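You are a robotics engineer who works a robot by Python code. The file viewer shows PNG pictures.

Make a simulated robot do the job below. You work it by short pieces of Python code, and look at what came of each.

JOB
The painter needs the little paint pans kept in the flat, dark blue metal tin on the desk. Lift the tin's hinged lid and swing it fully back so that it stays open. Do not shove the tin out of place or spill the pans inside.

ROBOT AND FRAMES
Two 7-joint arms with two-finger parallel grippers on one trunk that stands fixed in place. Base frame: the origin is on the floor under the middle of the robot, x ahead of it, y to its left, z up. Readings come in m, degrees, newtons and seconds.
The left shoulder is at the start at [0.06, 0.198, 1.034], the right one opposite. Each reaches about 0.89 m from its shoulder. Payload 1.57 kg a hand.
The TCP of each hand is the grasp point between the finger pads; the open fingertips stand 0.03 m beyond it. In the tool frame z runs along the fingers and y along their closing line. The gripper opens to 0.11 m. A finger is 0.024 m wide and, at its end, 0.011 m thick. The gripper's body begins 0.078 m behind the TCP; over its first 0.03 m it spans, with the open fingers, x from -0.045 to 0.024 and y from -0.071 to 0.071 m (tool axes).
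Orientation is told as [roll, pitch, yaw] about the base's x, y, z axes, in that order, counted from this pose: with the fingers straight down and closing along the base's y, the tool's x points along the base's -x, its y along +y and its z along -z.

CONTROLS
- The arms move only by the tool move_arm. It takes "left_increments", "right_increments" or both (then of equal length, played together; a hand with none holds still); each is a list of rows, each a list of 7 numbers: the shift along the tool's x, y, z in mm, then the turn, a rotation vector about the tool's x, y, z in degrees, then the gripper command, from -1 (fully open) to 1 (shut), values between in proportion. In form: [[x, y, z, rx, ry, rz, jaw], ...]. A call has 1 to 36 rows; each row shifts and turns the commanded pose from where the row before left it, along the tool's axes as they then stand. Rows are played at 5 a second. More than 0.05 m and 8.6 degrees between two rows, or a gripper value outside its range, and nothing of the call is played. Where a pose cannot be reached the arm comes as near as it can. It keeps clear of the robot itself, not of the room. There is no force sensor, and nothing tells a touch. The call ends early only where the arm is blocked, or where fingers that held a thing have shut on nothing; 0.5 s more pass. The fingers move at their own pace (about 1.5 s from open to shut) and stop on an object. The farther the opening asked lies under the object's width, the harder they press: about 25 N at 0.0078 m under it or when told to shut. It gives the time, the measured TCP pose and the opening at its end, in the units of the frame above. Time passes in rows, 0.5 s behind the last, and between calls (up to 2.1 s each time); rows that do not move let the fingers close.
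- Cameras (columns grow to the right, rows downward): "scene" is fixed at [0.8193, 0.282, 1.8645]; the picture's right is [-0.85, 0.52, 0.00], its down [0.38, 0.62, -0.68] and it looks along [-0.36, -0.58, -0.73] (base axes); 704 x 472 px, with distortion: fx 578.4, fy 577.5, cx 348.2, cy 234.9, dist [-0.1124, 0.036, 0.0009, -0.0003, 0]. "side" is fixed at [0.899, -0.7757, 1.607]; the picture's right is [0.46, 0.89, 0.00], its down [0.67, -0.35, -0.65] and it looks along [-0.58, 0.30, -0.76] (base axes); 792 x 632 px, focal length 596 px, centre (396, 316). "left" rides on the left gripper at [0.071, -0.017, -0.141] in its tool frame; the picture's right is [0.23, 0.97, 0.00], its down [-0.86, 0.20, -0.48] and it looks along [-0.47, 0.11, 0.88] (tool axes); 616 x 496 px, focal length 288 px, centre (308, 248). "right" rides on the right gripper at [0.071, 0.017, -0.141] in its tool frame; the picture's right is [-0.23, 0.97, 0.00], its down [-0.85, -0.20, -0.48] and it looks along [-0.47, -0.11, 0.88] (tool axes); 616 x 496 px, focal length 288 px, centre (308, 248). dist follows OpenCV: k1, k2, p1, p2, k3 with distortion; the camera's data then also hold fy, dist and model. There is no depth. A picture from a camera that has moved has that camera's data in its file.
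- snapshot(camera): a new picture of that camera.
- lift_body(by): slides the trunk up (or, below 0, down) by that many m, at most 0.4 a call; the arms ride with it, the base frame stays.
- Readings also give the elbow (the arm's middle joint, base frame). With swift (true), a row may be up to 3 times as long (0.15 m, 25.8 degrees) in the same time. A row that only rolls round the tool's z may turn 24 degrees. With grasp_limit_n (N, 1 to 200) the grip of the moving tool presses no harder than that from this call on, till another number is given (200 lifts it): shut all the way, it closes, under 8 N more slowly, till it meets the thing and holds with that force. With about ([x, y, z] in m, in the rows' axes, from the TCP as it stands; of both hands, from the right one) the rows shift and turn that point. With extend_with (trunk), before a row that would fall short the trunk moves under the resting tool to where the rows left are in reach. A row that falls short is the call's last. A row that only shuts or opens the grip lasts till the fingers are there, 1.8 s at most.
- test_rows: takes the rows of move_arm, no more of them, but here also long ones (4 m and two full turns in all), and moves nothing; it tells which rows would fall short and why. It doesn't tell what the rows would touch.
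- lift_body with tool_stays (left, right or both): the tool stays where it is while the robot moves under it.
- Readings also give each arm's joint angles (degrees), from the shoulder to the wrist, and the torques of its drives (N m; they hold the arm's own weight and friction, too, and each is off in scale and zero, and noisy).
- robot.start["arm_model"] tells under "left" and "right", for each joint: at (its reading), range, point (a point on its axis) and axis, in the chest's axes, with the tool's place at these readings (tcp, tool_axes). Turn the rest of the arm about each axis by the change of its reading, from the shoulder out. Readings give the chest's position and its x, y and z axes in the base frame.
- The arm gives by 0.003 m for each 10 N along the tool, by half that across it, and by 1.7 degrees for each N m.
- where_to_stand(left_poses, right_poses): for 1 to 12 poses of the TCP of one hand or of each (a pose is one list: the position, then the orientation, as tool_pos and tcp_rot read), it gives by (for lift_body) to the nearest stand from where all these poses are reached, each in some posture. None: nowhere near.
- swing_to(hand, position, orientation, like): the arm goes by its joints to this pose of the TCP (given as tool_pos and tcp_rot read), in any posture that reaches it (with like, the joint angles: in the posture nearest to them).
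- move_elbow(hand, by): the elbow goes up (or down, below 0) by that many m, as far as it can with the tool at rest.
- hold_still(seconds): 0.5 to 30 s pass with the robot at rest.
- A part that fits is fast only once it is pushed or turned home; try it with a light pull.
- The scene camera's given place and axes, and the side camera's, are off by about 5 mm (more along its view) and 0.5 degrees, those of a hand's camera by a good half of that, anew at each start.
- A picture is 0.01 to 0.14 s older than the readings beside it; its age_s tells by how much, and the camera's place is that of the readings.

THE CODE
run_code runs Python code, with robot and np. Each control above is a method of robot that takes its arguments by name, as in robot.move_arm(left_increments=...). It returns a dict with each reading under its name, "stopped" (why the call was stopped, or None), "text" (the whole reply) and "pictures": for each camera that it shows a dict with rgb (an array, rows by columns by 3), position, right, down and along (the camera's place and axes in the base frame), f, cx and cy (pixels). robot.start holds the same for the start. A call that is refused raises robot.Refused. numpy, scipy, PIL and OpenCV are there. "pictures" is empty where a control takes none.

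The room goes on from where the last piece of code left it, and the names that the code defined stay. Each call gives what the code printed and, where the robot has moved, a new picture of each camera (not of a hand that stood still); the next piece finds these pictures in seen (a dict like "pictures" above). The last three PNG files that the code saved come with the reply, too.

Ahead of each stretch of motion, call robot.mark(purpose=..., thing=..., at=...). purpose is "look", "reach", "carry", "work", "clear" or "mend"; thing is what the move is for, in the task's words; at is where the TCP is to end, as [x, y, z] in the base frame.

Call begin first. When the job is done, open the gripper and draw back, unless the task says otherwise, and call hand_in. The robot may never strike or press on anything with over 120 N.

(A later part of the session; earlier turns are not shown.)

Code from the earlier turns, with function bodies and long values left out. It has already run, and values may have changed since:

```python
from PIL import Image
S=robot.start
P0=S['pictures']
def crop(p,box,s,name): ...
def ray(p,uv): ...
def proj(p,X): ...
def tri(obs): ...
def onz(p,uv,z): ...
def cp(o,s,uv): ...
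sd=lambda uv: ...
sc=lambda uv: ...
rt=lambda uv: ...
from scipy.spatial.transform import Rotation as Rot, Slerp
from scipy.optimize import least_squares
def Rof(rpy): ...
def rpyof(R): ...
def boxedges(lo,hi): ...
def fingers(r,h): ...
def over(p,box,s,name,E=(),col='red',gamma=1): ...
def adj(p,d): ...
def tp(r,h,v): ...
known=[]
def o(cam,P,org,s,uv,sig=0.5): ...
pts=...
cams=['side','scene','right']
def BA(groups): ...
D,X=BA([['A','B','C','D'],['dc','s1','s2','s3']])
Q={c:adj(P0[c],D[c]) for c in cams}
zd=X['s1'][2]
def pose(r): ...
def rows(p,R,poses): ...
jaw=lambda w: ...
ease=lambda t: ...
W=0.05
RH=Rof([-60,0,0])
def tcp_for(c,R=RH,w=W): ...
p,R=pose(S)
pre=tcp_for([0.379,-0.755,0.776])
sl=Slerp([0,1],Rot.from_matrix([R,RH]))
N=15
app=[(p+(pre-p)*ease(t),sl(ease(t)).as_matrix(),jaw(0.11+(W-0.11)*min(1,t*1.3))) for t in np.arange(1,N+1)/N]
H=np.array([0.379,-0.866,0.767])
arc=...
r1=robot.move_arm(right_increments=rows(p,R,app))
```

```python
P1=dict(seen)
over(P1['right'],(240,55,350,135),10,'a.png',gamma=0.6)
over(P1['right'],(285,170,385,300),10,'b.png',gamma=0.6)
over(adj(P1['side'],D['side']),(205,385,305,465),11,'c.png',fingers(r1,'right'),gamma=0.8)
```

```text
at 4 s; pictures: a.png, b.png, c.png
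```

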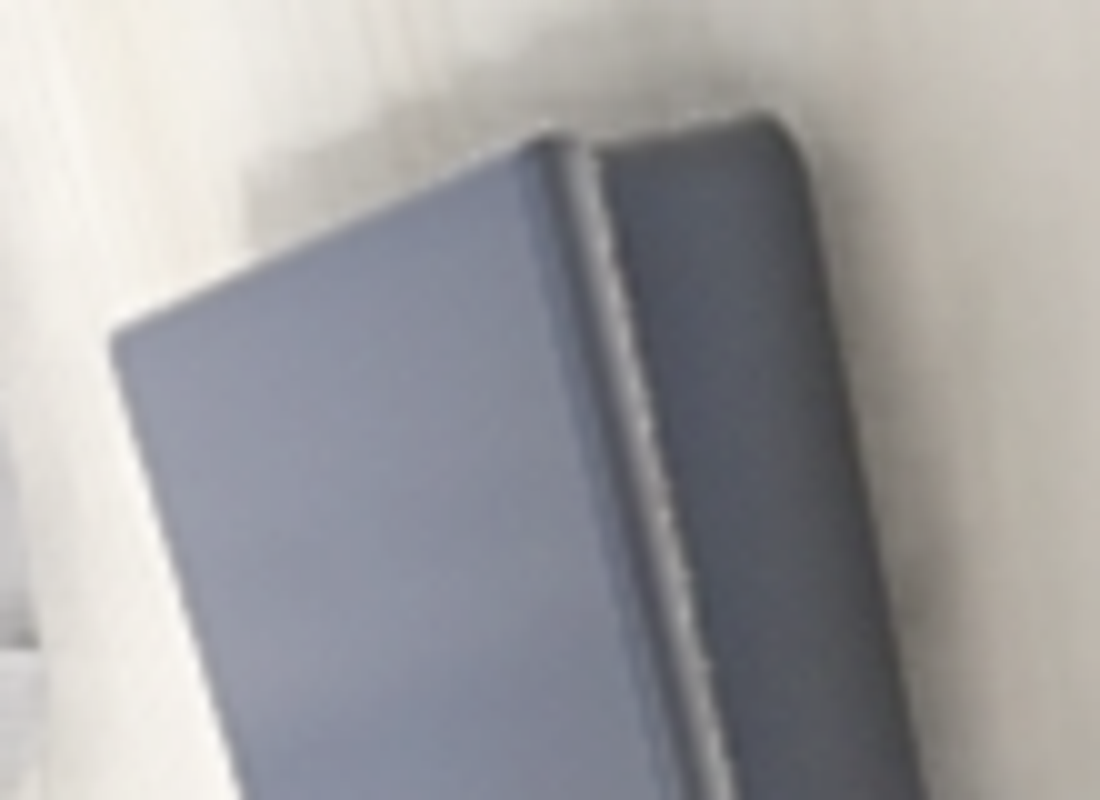

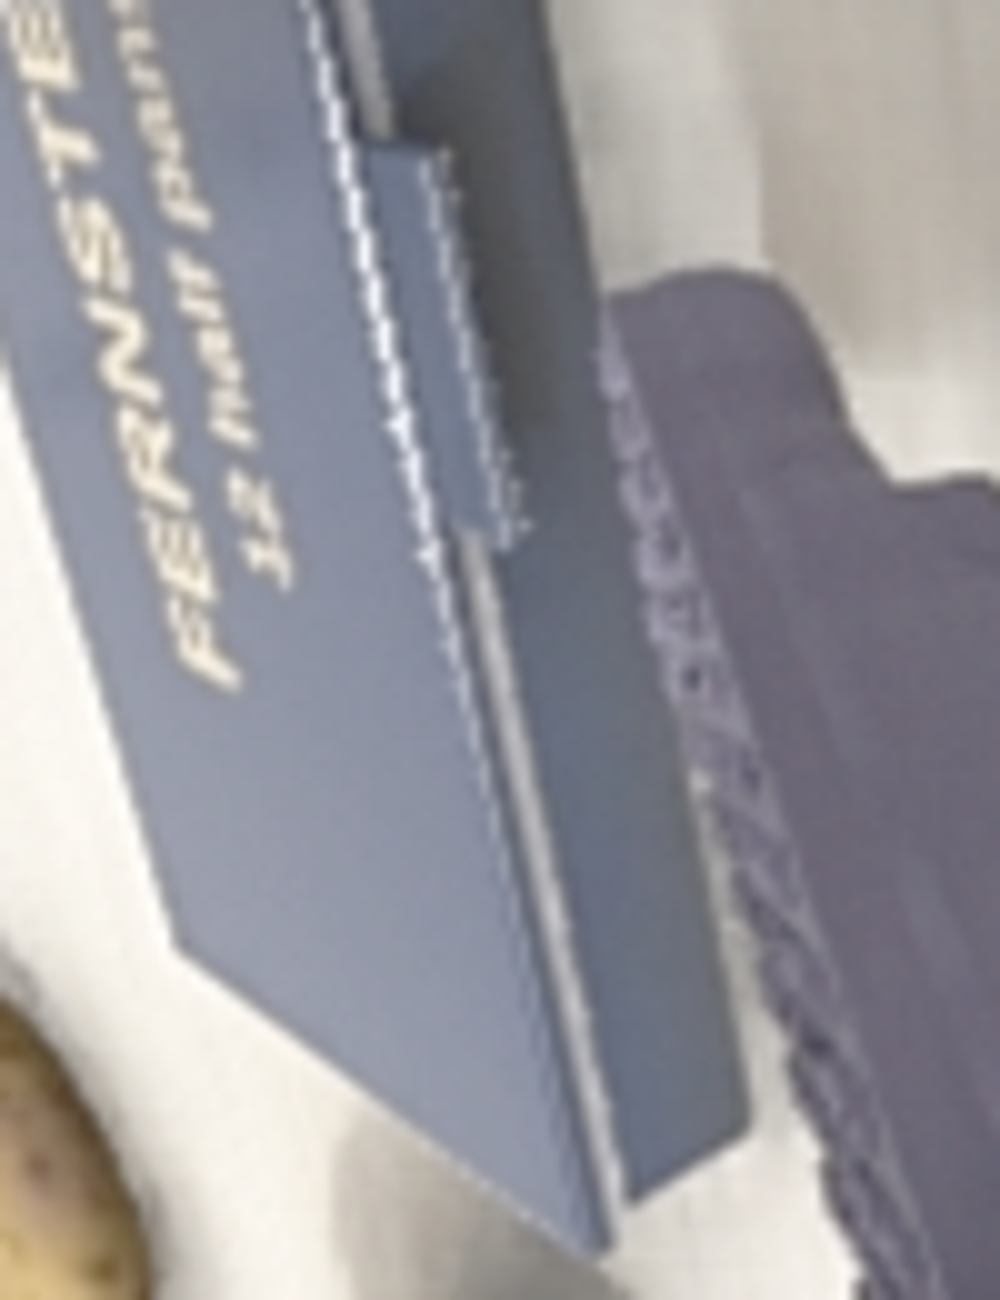

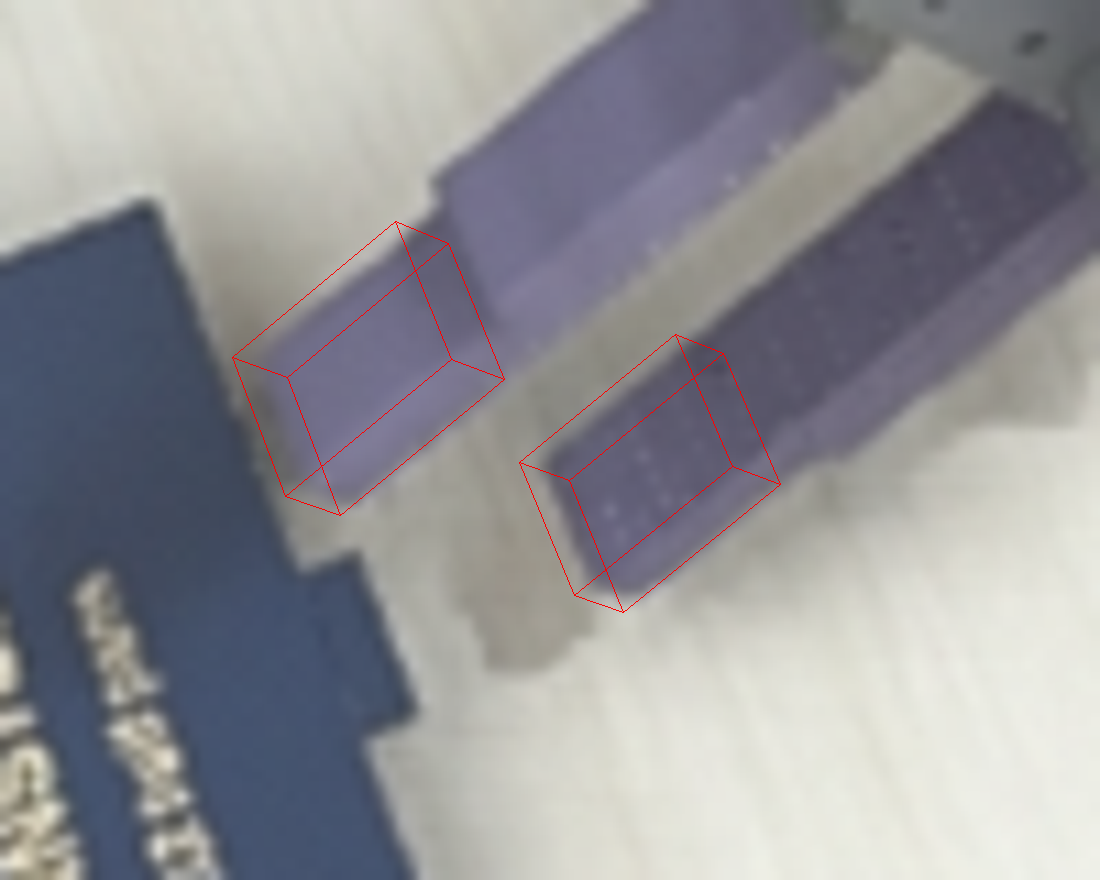

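```python
over(P1['right'],(225,185,385,285),9,'a.png',gamma=0.6)
a=over(P0['right'],(180,215,250,285),10,None,gamma=0.6);b=over(P0['right'],(385,170,455,240),10,None,gamma=0.6)
im=Image.new('RGB',(1400,700));im.paste(a,(0,0));im.paste(b,(700,0));im.save('b.png')
im=Image.new('RGB',(1200,1200))
for i,(x,y) in enumerate([(405,230),(475,205),(665,170),(722,148)]):
    im.paste(over(P0['side'],(x,y,x+40,y+40),15,None,gamma=0.7),(600*(i%2),600*(i//2)))
im.save('c.png')
for r,P in((S,P0),(r1,P1)):
    p_,R_=pose(r);c=P['right'];print(R_.T@(c['position']-p_),R_.T@c['right'],R_.T@c['along'])
```

```text
[ 0.0719  0.0172 -0.1417] [-0.2287  0.9736  0.0002] [-0.4673 -0.11    0.8773]
[ 0.0704  0.0176 -0.141 ] [-0.2282  0.9736 -0.0002] [-0.4659 -0.109   0.8781]
at 4 s; pictures: a.png, b.png, c.png
```

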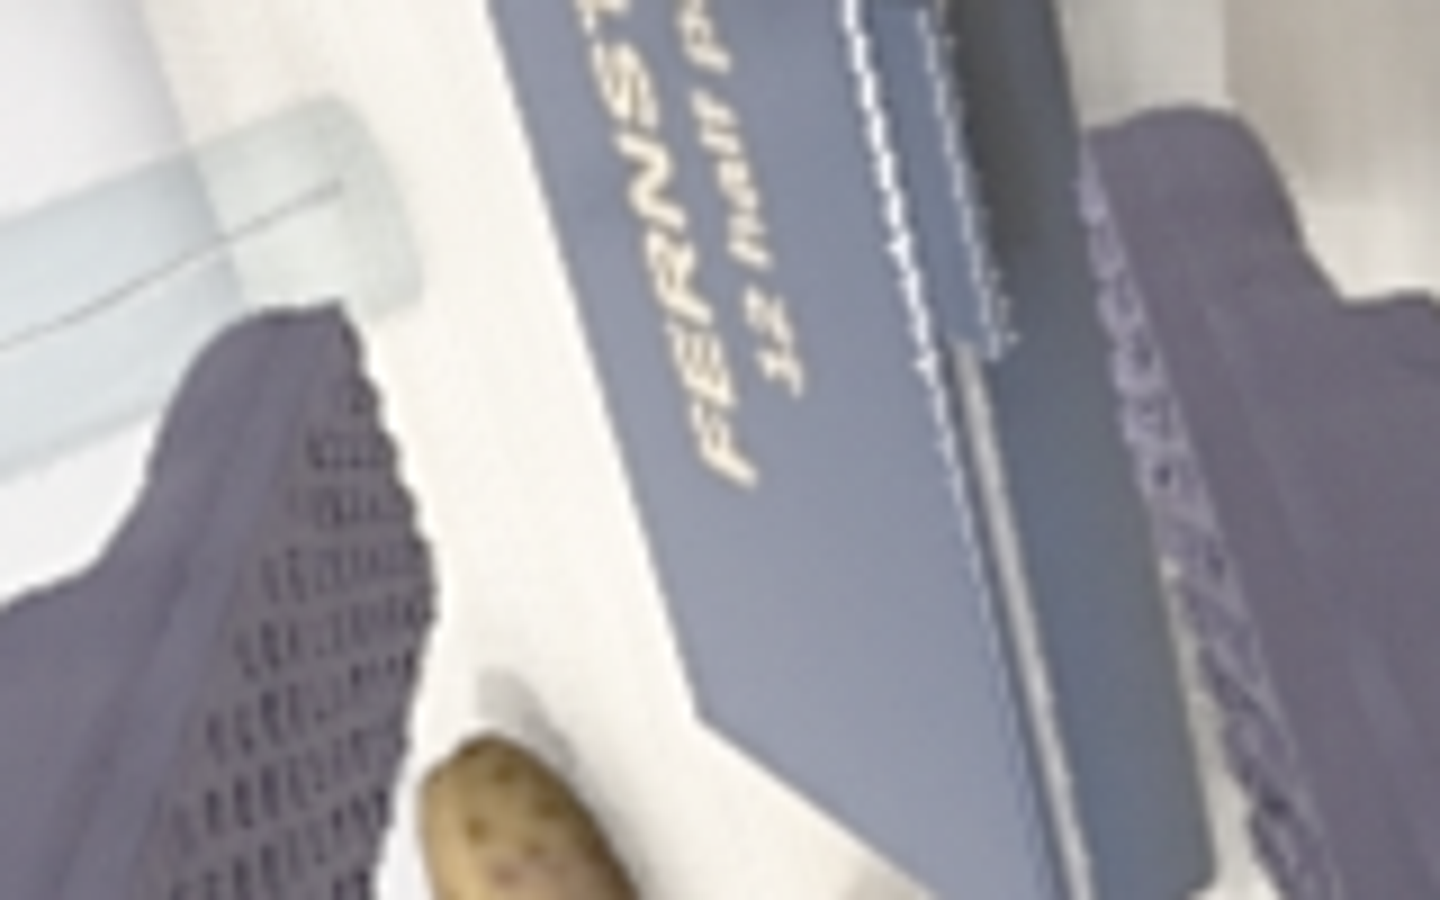

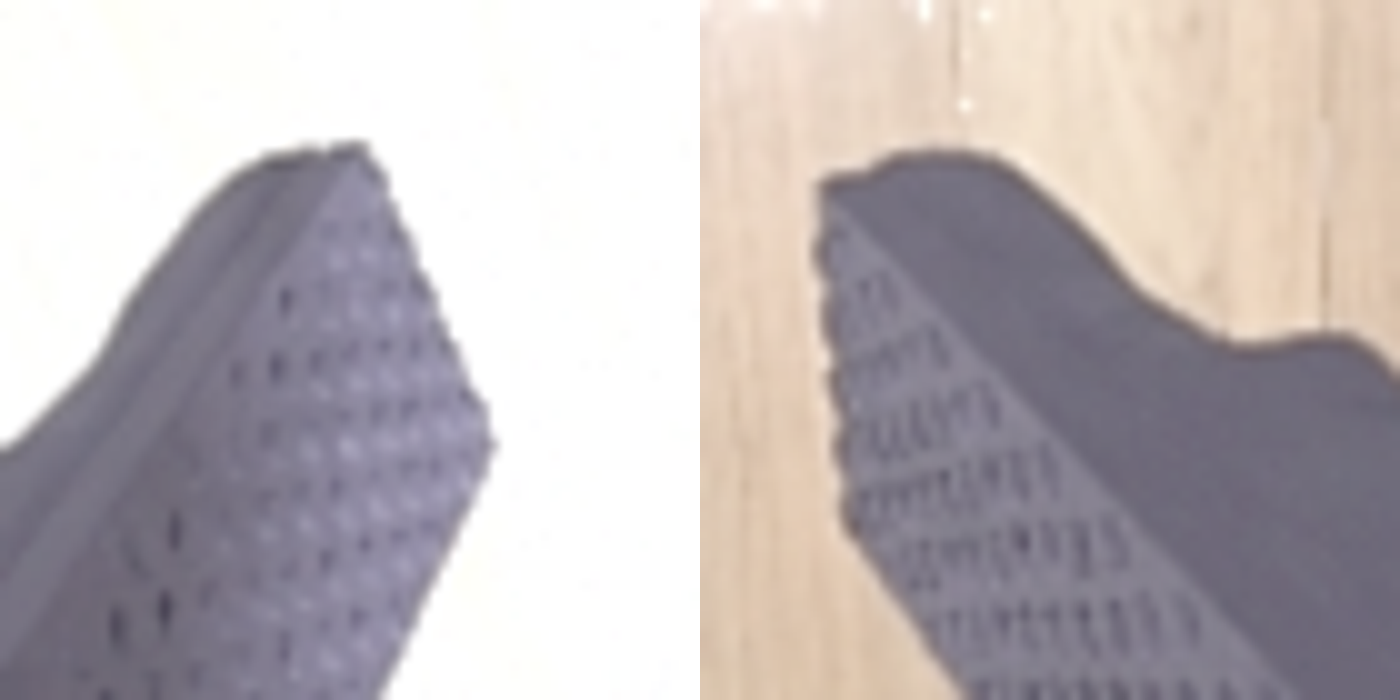

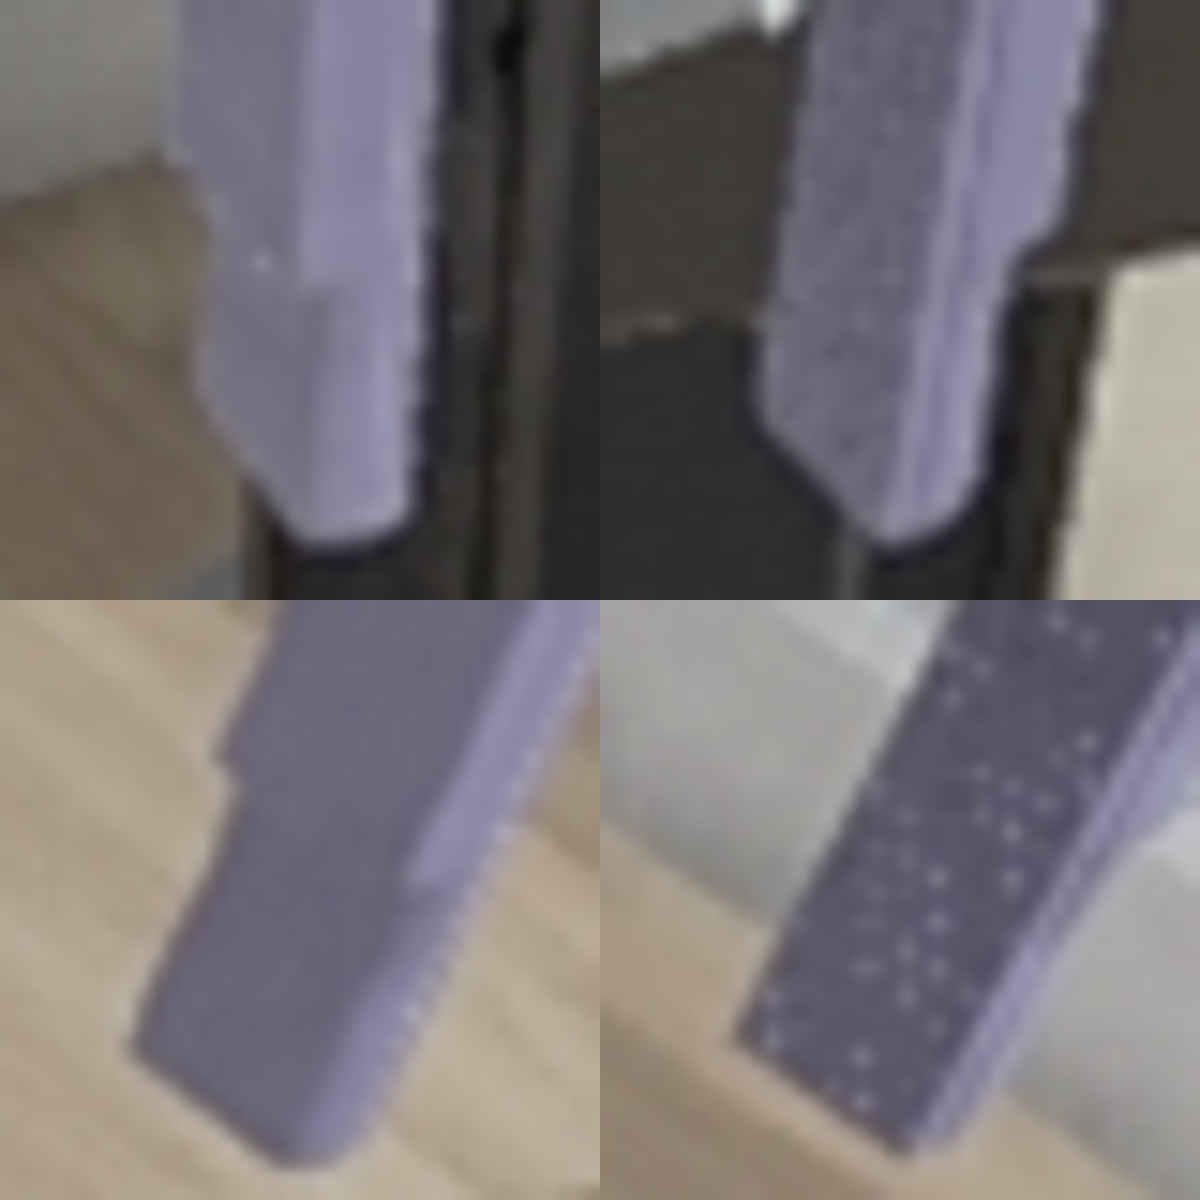

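```python
CAMT=np.array([0.0711,0.0173,-0.1413]);CR=np.array([-0.2285,0.9736,0]);CA=np.array([-0.4666,-0.1095,0.8777]);CD=np.cross(CA,CR)
reads={'r0':(S,'right'),'l0':(S,'left'),'r1':(r1,'right')}
def U(org,s,uv): return np.array(cp(org,s,uv))
# finger obs: view, reading, sx, sy, uv, sigma
fo=[('h:r0','r0',1,-1,U((180,215),10,(365,141)),.5),('h:r0','r0',-1,-1,U((180,215),10,(497,448)),.5),
('h:r0','r0',1,1,U((385,170),10,(117,183)),.5),('h:r0','r0',-1,1,U((385,170),10,(146,530)),.5),
('h:r1','r1',1,-1,U((225,185),9,(340,300)),.5),('h:r1','r1',-1,-1,U((225,185),9,(441,595)),.7),('h:r1','r1',1,1,U((225,185),9,(1083,132)),.5),
('side','r0',1,1,U((475,205),15,(158,415)),.5),('side','r0',-1,1,U((475,205),15,(283,545)),.5),('side','r0',-1,-1,U((405,230),15,(408,520)),.5),
('side','l0',1,1,U((722,148),15,(132,442)),.5),('side','l0',-1,1,U((722,148),15,(305,562)),.5),
('side','r1',1,1,U((205,385),11,(546,463)),.5),('side','r1',-1,1,U((205,385),11,(598,583)),.7),('side','r1',-1,-1,U((205,385),11,(350,502)),.6)]
fc=[('scene',k,sg,proj(P0['scene'],tp(S,h,[0,sg*.0605,.03]))[0]+off) for k,h,sg,off in [('r0','right',-1,(.8,2)),('r0','right',1,(1.4,2.4)),('l0','left',-1,(1.2,3.4)),('l0','left',1,(2.4,4.2))]]
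PT={n:[('h:r0' if c=='right' else c,uv,s) for c,p_,uv,s in v] for n,v in pts.items()}
PT['A'].append(('h:r1',U((240,55),10,(108,337)),.7))
PT['B'].append(('h:r1',U((240,55),10,(545,131)),1))
PT['C'].append(('h:r1',U((285,170),10,(598,1260)),.7))
PT['D'].append(('h:r1',U((285,170),10,(177,945)),.7))
PT['t1']=[('side',np.array(sd((615,350))[1]),.5),('h:r0',np.array(rt((266,462))[1]),.7),('h:r1',U((285,170),10,(428,148)),.7)]
PT['t2']=[('side',np.array(sd((652,452))[1]),.7),('h:r0',np.array(rt((358,582))[1]),.7),('h:r1',U((285,170),10,(508,552)),.7)]
def BA2(groups):
    names=list(PT);rk=list(reads)
    Xi=dict(X);Xi.setdefault('t1',np.array([.365,-.78,.768]));Xi.setdefault('t2',np.array([.394,-.78,.768]))
    n0=21+6*len(rk)
    sig=np.array([4,4,8,.4,.4,.4]*2+[2.5,2.5,5,.25,.25,.25]+[1,1,2]+[.6,.6,.6,.1,.1,.1]*len(rk))
    x0=np.concatenate([np.zeros(n0)]+[Xi[n] for n in names])
    def unpack(x):
        V={'side':adj(P0['side'],x[:6]),'scene':adj(P0['scene'],x[6:12])};T={}
        for i,k in enumerate(rk):
            r,h=reads[k];d=x[21+6*i:27+6*i]
            p_=np.array(r[h+'_tool_pos'])+d[:3]/1000;R_=Rot.from_rotvec(np.radians(d[3:])).as_matrix()@Rof(r[h+'_tcp_rot'])
            T[k]=(p_,R_,r[h+'_width'])
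            V['h:'+k]=adj(dict(position=p_+R_@CAMT,right=R_@CR,down=R_@CD,along=R_@CA,f=287.8,cx=307.5,cy=247.5),x[12:18])
        return V,T,dict(zip(names,x[n0:].reshape(-1,3)))
    def f(x):
        V,T,XX=unpack(x);g=x[18:21]/1000
        r=[x[:n0]/sig]
        for v,k,sx,sy,uv,s in fo:
            p_,R_,w=T[k];r.append((proj(V[v],p_+R_@np.array([sx*(.012+g[0]),sy*(w/2+g[1]),.03+g[2]]))[0]-uv)/s)
        for v,k,sy,uv in fc:
            p_,R_,w=T[k];r.append((proj(V[v],p_+R_@np.array([0,sy*.0605,.03+g[2]]))[0]-uv)/.7)
        for n in names:
            for v,uv,s in PT[n]:r.append((proj(V[v],XX[n])[0]-uv)/s)
        for gr in groups:
            z=np.array([XX[n][2] for n in gr]);r.append((z-z.mean())/0.0003)
        return np.concatenate(r)
    s=least_squares(f,x0,x_scale='jac');C=np.sqrt(np.diag(np.linalg.inv(s.jac.T@s.jac)))
    V,T,XX=unpack(s.x)
    print('cost',s.cost,len(s.fun),np.abs(s.fun).max());print(s.x[:18].reshape(3,6),s.x[18:21],C[18:21],s.x[21:n0].reshape(-1,6))
    for i,n in enumerate(names):print(n,XX[n],C[n0+3*i:n0+3*i+3])
    return V,T,XX,s.x
V,T,X2,xs=BA2([['A','B','C','D'],['dc','s1','s2','s3'],['t1','t2']])
def ony(p,uv,y):
    o_,d=ray(p,uv);return o_+d*(y-o_[1])/d[1]
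yf=(X2['B'][1]+X2['C'][1])/2
for uv in [U((240,55),10,(850,400)),U((285,170),10,(570,120)),U((285,170),10,(748,1100))]: print('bottom edge',ony(V['h:r1'],uv,yf),ony(V['h:r1'],uv,yf-.001))
print('tab under',ony(V['h:r1'],U((285,170),10,(452,155)),X2['t1'][1]))
print('tip now',T['r1'][0]+T['r1'][1]@np.array([0,T['r1'][2]/2,.03]))
print('hinge',onz(V['side'],U((150,385),7,(183,360)),X2['A'][2]-.003),onz(V['side'],U((150,385),7,(322,805)),X2['A'][2]-.003))
```

```text
cost 16.446102709256643 151 1.2408862878472746
[[-1.5513 -0.5135  4.2575 -0.0274 -0.068  -0.1118]
 [ 0.9387  1.8856  6.7024  0.4328 -0.123   0.0388]
 [-0.5068 -2.4915  4.8     0.251  -0.0051  0.2   ]] [-0.5306  0.8253 -2.2669] [0.1341 0.2159 1.1627] [[ 0.2432  0.0419  0.0311 -0.0263  0.0172  0.0354]
 [ 0.0253  0.0518  0.2059  0.0055 -0.      0.0047]
 [-0.2155 -0.0895 -0.1698  0.0208  0.0068 -0.0061]]
A [ 0.2949 -0.8655  0.7717] [0.0009 0.0014 0.001 ]
B [ 0.2942 -0.7897  0.7715] [0.0008 0.0013 0.001 ]
C [ 0.4646 -0.79    0.7717] [0.0008 0.0012 0.001 ]
D [ 0.4644 -0.8645  0.7717] [0.0008 0.0013 0.001 ]
dc [ 0.2009 -0.3789  0.7529] [0.001  0.0008 0.0014]
s1 [ 0.5076 -0.4549  0.7529] [0.0008 0.0009 0.0014]
s2 [ 0.4768 -0.4623  0.7529] [0.0008 0.0009 0.0014]
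s3 [ 0.4762 -0.4316  0.7529] [0.0008 0.0009 0.0014]
t1 [ 0.3647 -0.7807  0.7706] [0.0007 0.0013 0.0011]
t2 [ 0.3947 -0.7809  0.7707] [0.0008 0.0013 0.0011]
bottom edge [ 0.312  -0.7898  0.7537] [ 0.3121 -0.7908  0.753 ]
bottom edge [ 0.3698 -0.7898  0.7531] [ 0.3701 -0.7908  0.7524]
bottom edge [ 0.4583 -0.7898  0.7536] [ 0.4592 -0.7908  0.7529]
tab under [ 0.3656 -0.7807  0.7689]
tip now [ 0.3792 -0.7556  0.7769]
hinge [ 0.3217 -0.8676  0.7687] [ 0.439  -0.8678  0.7687]
at 4 s; pictures: none, as the robot has not moved
```

```python
p,R,w=T['r1']
RH=R.copy()
c0=p+R@np.array([0,w/2,.03]); c1=np.array([0.3795,-0.7878,0.7634])
cm=np.array([0.3795,-0.776,0.7640])
N=6
path=[]
for t in np.arange(1,N+1)/N:
    s=ease(t);c=(1-s)**2*c0+2*s*(1-s)*cm+s*s*c1
    path.append((tcp_for(c,RH,w),RH,jaw(W)))
robot.mark(purpose='reach',thing="the tin's hinged lid",at=[float(v) for v in path[-1][0]])
r2=robot.move_arm(right_increments=rows(p,R,path))
print(path[-1][0]);print(r2['text'])
def hview(r,pic):
    p_,R_=pose(r)
    return adj(dict(rgb=pic['rgb'],position=p_+R_@CAMT,right=R_@CR,down=R_@CD,along=R_@CA,f=287.8,cx=307.5,cy=247.5),xs[12:18])
def sview(pic): return adj(pic,xs[:6])
tin=boxedges([.2945,-.865,.753],[.4645,-.79,.7717])
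P2=r2['pictures']
over(P2['right'],(285,160,405,280),9,'a.png',gamma=0.6)
over(hview(r2,P2['right']),(220,10,420,330),4,'b.png',tin,gamma=0.6)
over(sview(P2['side']),(195,395,295,475),11,'c.png',gamma=0.7)
```

```text
[ 0.3795 -0.7743  0.7998]
time_s: 5.6
left_tool_pos: [0.4623, -0.0092, 1.0618]
left_tcp_rot: [0.1, 0.0, 0.0]
left_width: 0.1098
left_joint angles: [-61.6, 29.3, -36.4, 84.2, -0.9, 80.9, 27.7]
left_joint torques: [-3.32, -9.45, -0.83, -7.52, -0.15, 0.06, -0.07]
left_elbow: [0.163, 0.1493, 1.3239]
right_tool_pos: [0.3788, -0.7736, 0.7997]
right_tcp_rot: [-59.6, -0.1, -0.1]
right_width: 0.0493
right_joint angles: [34.3, 40.7, -21.1, 93.0, -115.3, 38.9, 55.9]
right_joint torques: [-4.94, -16.43, -0.92, -5.95, -0.38, 0.96, -0.02]
right_elbow: [0.2386, -0.4021, 1.1876]
right joints allow a turn about the tool's z of: [120.0, -320.0]
trunk travel left (down, up): [-0.482, 0.108]
chest position: [0.0016, -0.0019, 1.0346]
chest axes: [[1.0, 0.0, -0.0015], [0.0, 1.0, 0.0016], [0.0015, -0.0016, 1.0]]
Traceback (most recent call last):
  File "code11", line 20, in <module>
    over(P2['right'],(285,160,405,280),9,'a.png',gamma=0.6)
         ~~^^^^^^^^^
KeyError: 'right'
at 6 s; pictures: scene, right, side
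```

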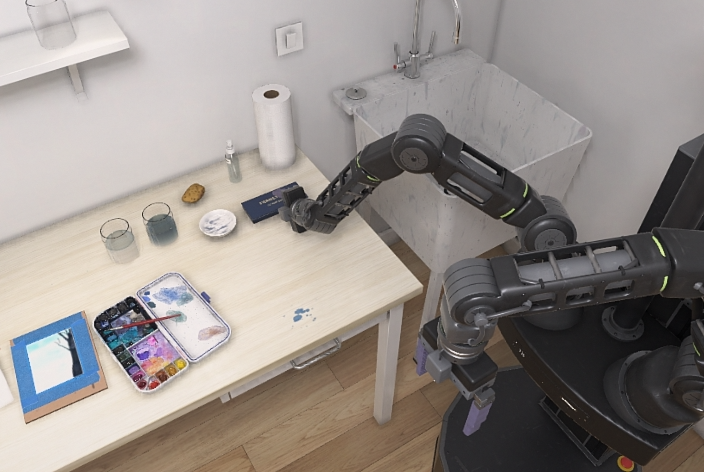

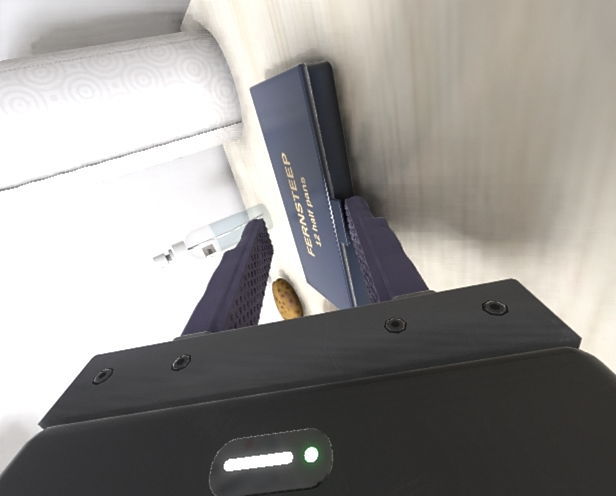

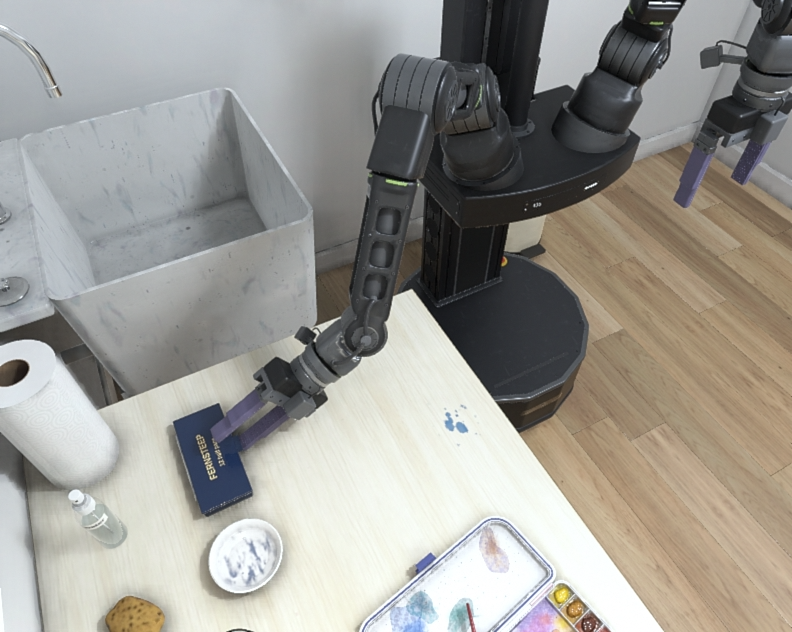

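```python
P2=dict(seen)
over(P2['right'],(285,160,405,280),9,'a.png',gamma=0.6)
over(hview(r2,P2['right']),(220,10,420,330),4,'b.png',tin,gamma=0.6)
over(sview(P2['side']),(195,395,295,475),11,'c.png',gamma=0.7)
```

```text
at 6 s; pictures: a.png, b.png, c.png
```

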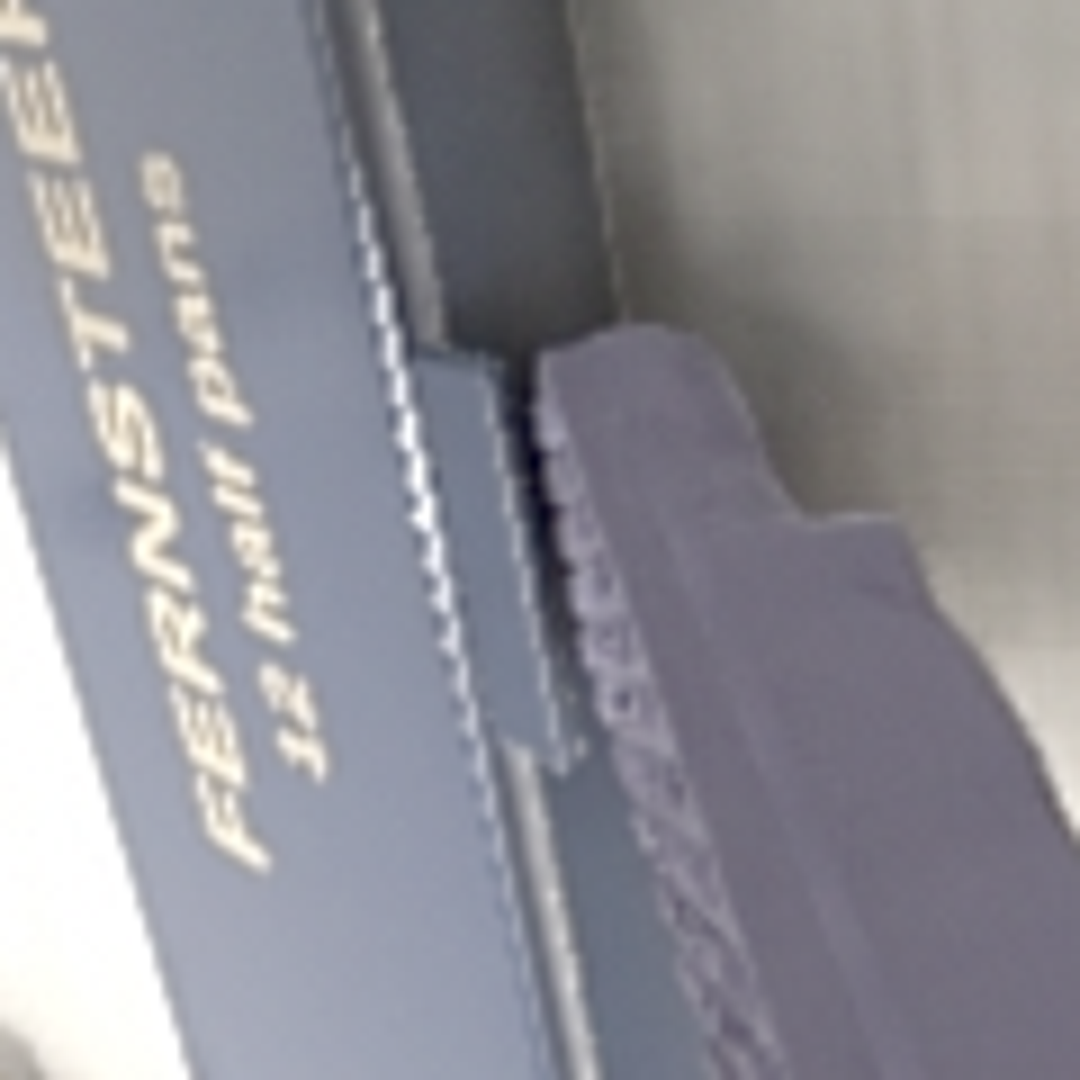

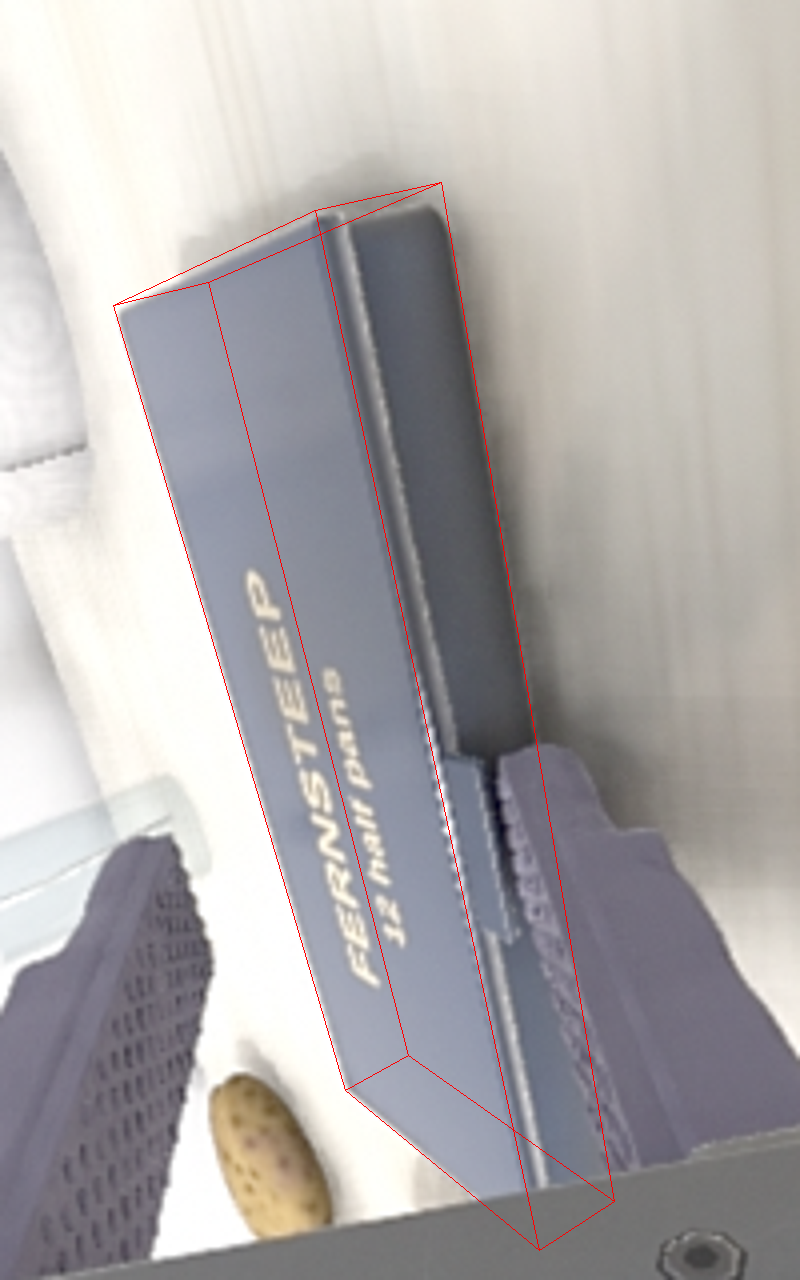

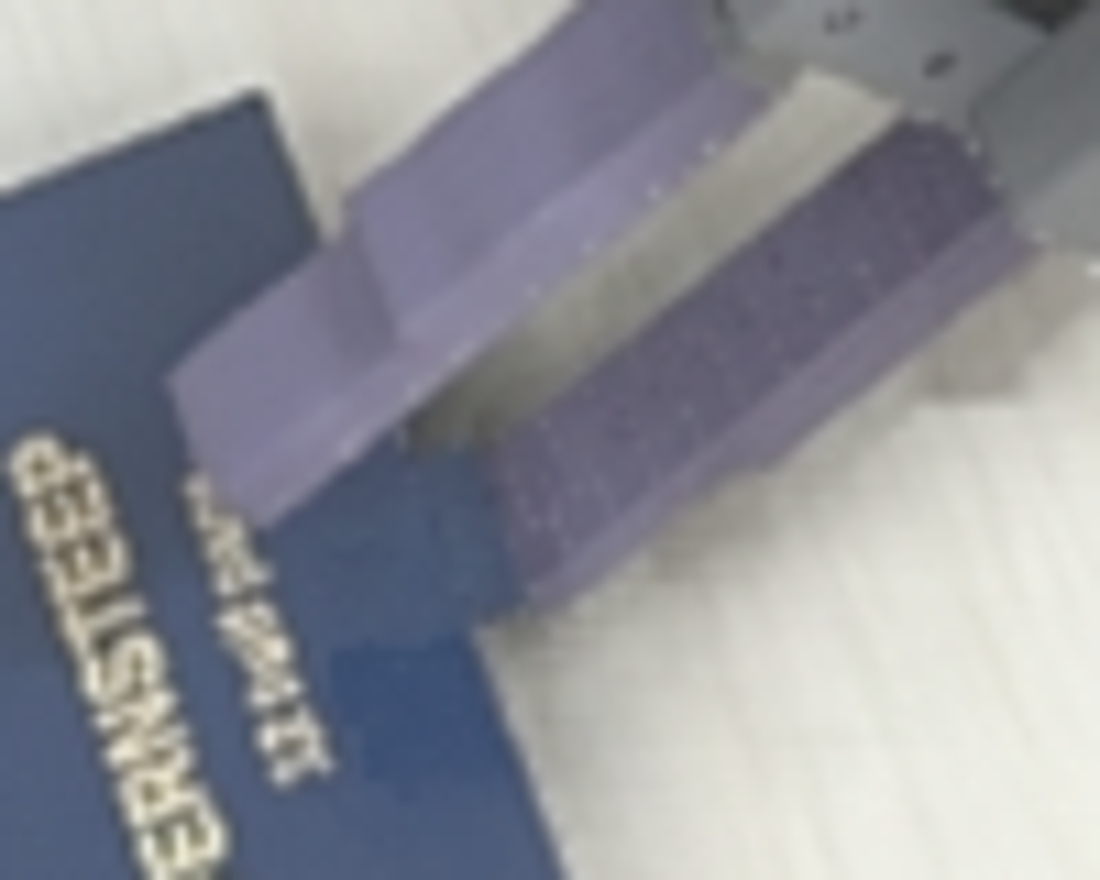

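```python
H=np.array([0.3795,-0.8665,0.769])
def u(a): a=np.radians(a);return np.array([0,np.cos(a),np.sin(a)])
p=path[-1][0];R=RH
path=[(tcp_for(H+0.086*u(a)+0.0088*RH[:,2],RH,w),RH,jaw(W)) for a in [0.5,3.5,8,14,20,25.5,29]]
robot.mark(purpose='work',thing="the tin's hinged lid",at=[float(v) for v in path[-1][0]])
r3=robot.move_arm(right_increments=rows(p,R,path))
print(path[-1][0]);print(r3['text'])
def lid(a):
    M=Rot.from_euler('x',a,degrees=True).as_matrix()
    E=boxedges([.2945,-.865,.7717],[.4645,-.79,.7717])+boxedges([.3647,-.79,.7707],[.3947,-.7806,.7707])
    return [(H+M@(a_-H),H+M@(b_-H)) for a_,b_ in E]
base=boxedges([.2945,-.865,.753],[.4645,-.79,.769])
def check(r,a):
    h=robot.snapshot(camera='right')['pictures']['right'];s=robot.snapshot(camera='side')['pictures']['side']
    over(hview(r,h),(200,0,540,340),3,'a.png',base+lid(a),gamma=0.7)
    over(sview(s),(110,380,290,550),6,'b.png',base+lid(a),gamma=0.8)
check(r3,29)
```

```text
[ 0.3795 -0.7854  0.8427]
time_s: 7.4
left_tool_pos: [0.4623, -0.0092, 1.0618]
left_tcp_rot: [0.2, 0.0, 0.0]
left_width: 0.1098
left_joint angles: [-61.6, 29.3, -36.4, 84.2, -0.9, 80.9, 27.7]
left_joint torques: [-3.37, -9.77, -0.89, -7.36, -0.15, 0.03, -0.06]
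left_elbow: [0.163, 0.1493, 1.3239]
right_tool_pos: [0.379, -0.7848, 0.8447]
right_tcp_rot: [-59.6, -0.1, -0.1]
right_width: 0.0496
right_joint angles: [33.3, 35.4, -21.8, 92.8, -110.4, 36.9, 47.9]
right_joint torques: [-5.06, -16.36, -0.61, -6.68, -0.33, 0.83, -0.06]
right_elbow: [0.2251, -0.3922, 1.2078]
right joints allow a turn about the tool's z of: [130.0, -310.0]
trunk travel left (down, up): [-0.482, 0.108]
chest position: [0.0015, -0.0019, 1.0346]
chest axes: [[1.0, 0.0, -0.0015], [0.0, 1.0, 0.0015], [0.0015, -0.0015, 1.0]]
at 7 s; pictures: scene, right, side, a.png, b.png
```

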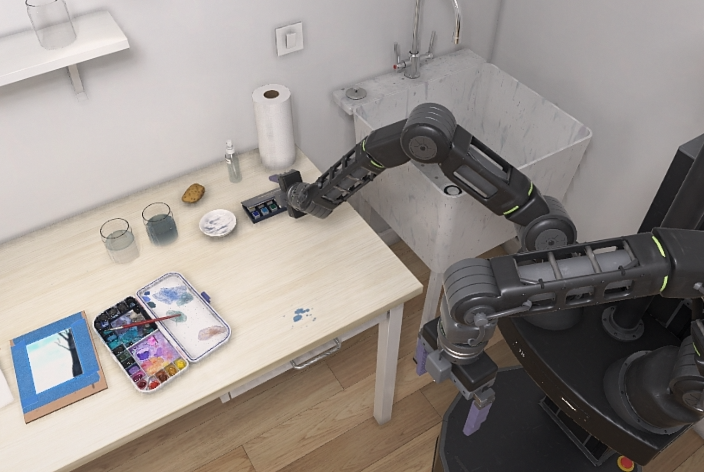

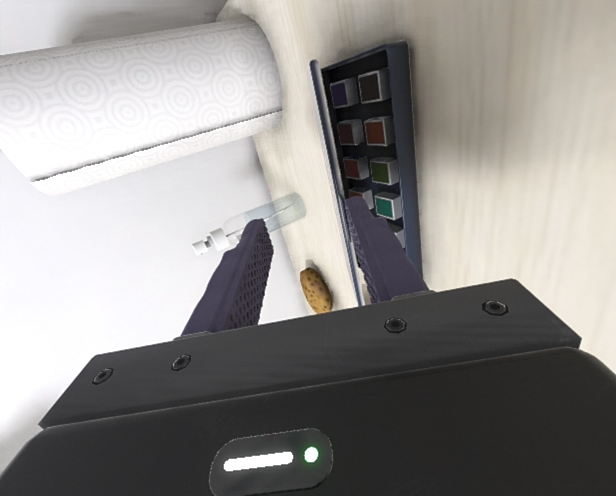

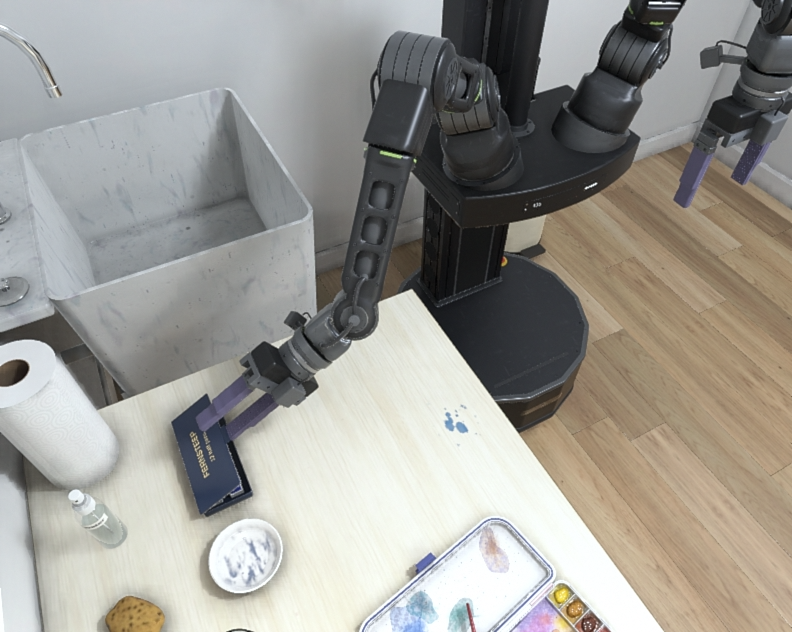

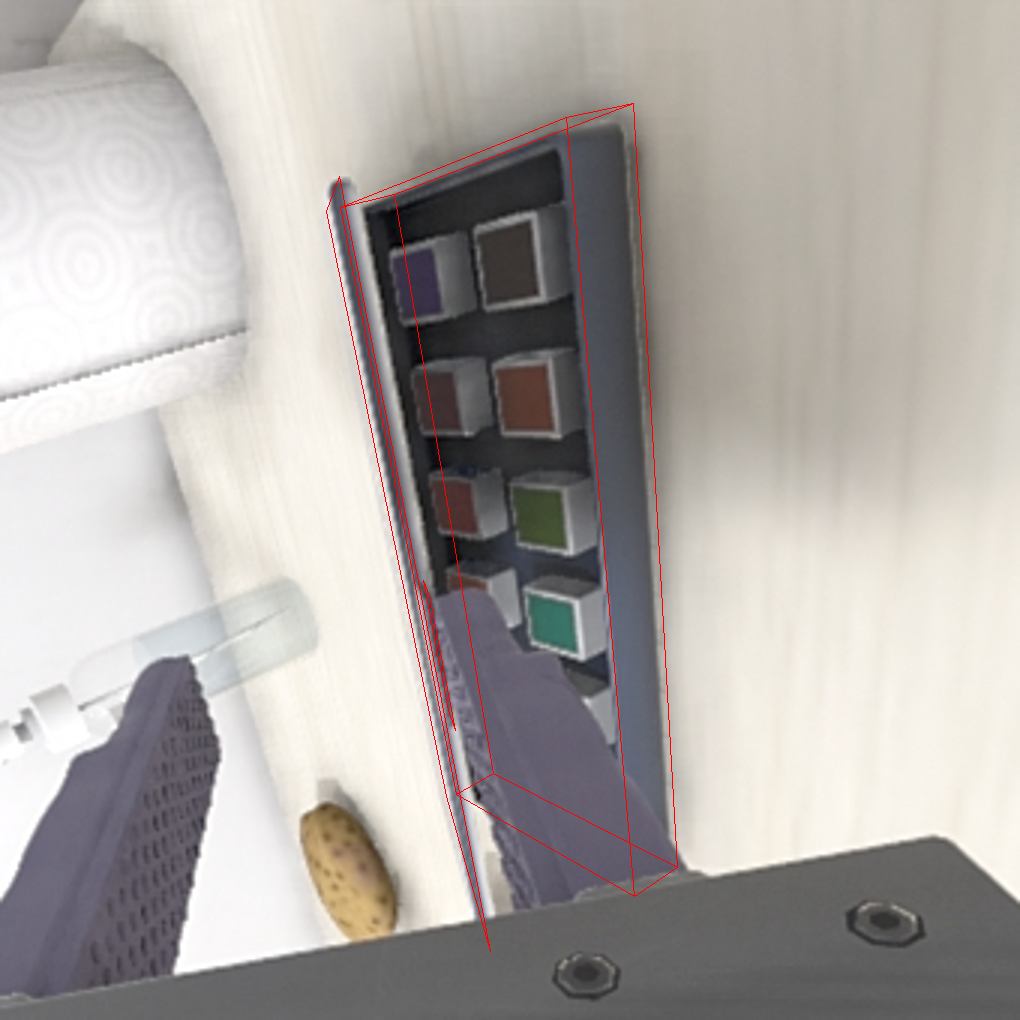

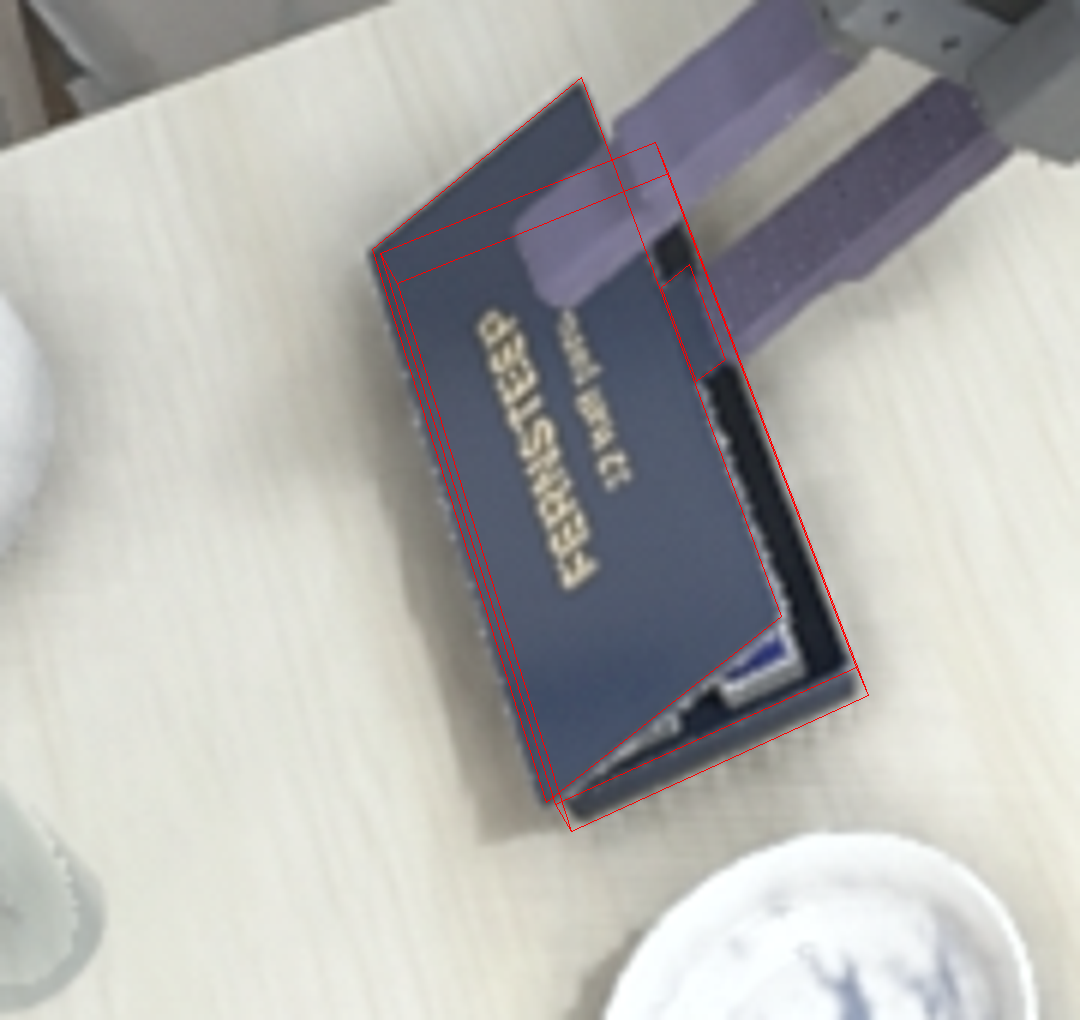

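```python
p=path[-1][0]
path=[(tcp_for(H+(0.0772-0.001*(a-29)/71)*u(a),RH,w),RH,jaw(W)) for a in [33,40,48,56,64,72,79,85,90,94,97.5,100]]
robot.mark(purpose='work',thing="the tin's hinged lid",at=[float(v) for v in path[-1][0]])
r4=robot.move_arm(right_increments=rows(p,RH,path))
print(path[-1][0]);print(r4['text'])
check(r4,100)
```

```text
[ 0.3795 -0.8663  0.8805]
time_s: 10.1
left_tool_pos: [0.4623, -0.0093, 1.0618]
left_tcp_rot: [0.2, 0.0, 0.0]
left_width: 0.1098
left_joint angles: [-61.6, 29.3, -36.4, 84.3, -0.9, 80.9, 27.7]
left_joint torques: [-3.3, -9.8, -0.9, -7.35, -0.16, 0.03, -0.06]
left_elbow: [0.163, 0.1493, 1.3239]
right_tool_pos: [0.3767, -0.8645, 0.8816]
right_tcp_rot: [-59.6, -0.1, -0.1]
right_width: 0.0493
right_joint angles: [40.2, 38.9, -21.5, 74.8, -93.9, 28.6, 26.1]
right_joint torques: [-5.06, -18.14, -1.03, -7.38, -0.46, 0.48, -0.02]
right_elbow: [0.2185, -0.4175, 1.1876]
right joints allow a turn about the tool's z of: [140.0, -200.0]
trunk travel left (down, up): [-0.482, 0.108]
chest position: [0.0015, -0.0021, 1.0346]
chest axes: [[1.0, 0.0, -0.0014], [0.0, 1.0, 0.0018], [0.0014, -0.0018, 1.0]]
at 10 s; pictures: scene, right, side, a.png, b.png
```

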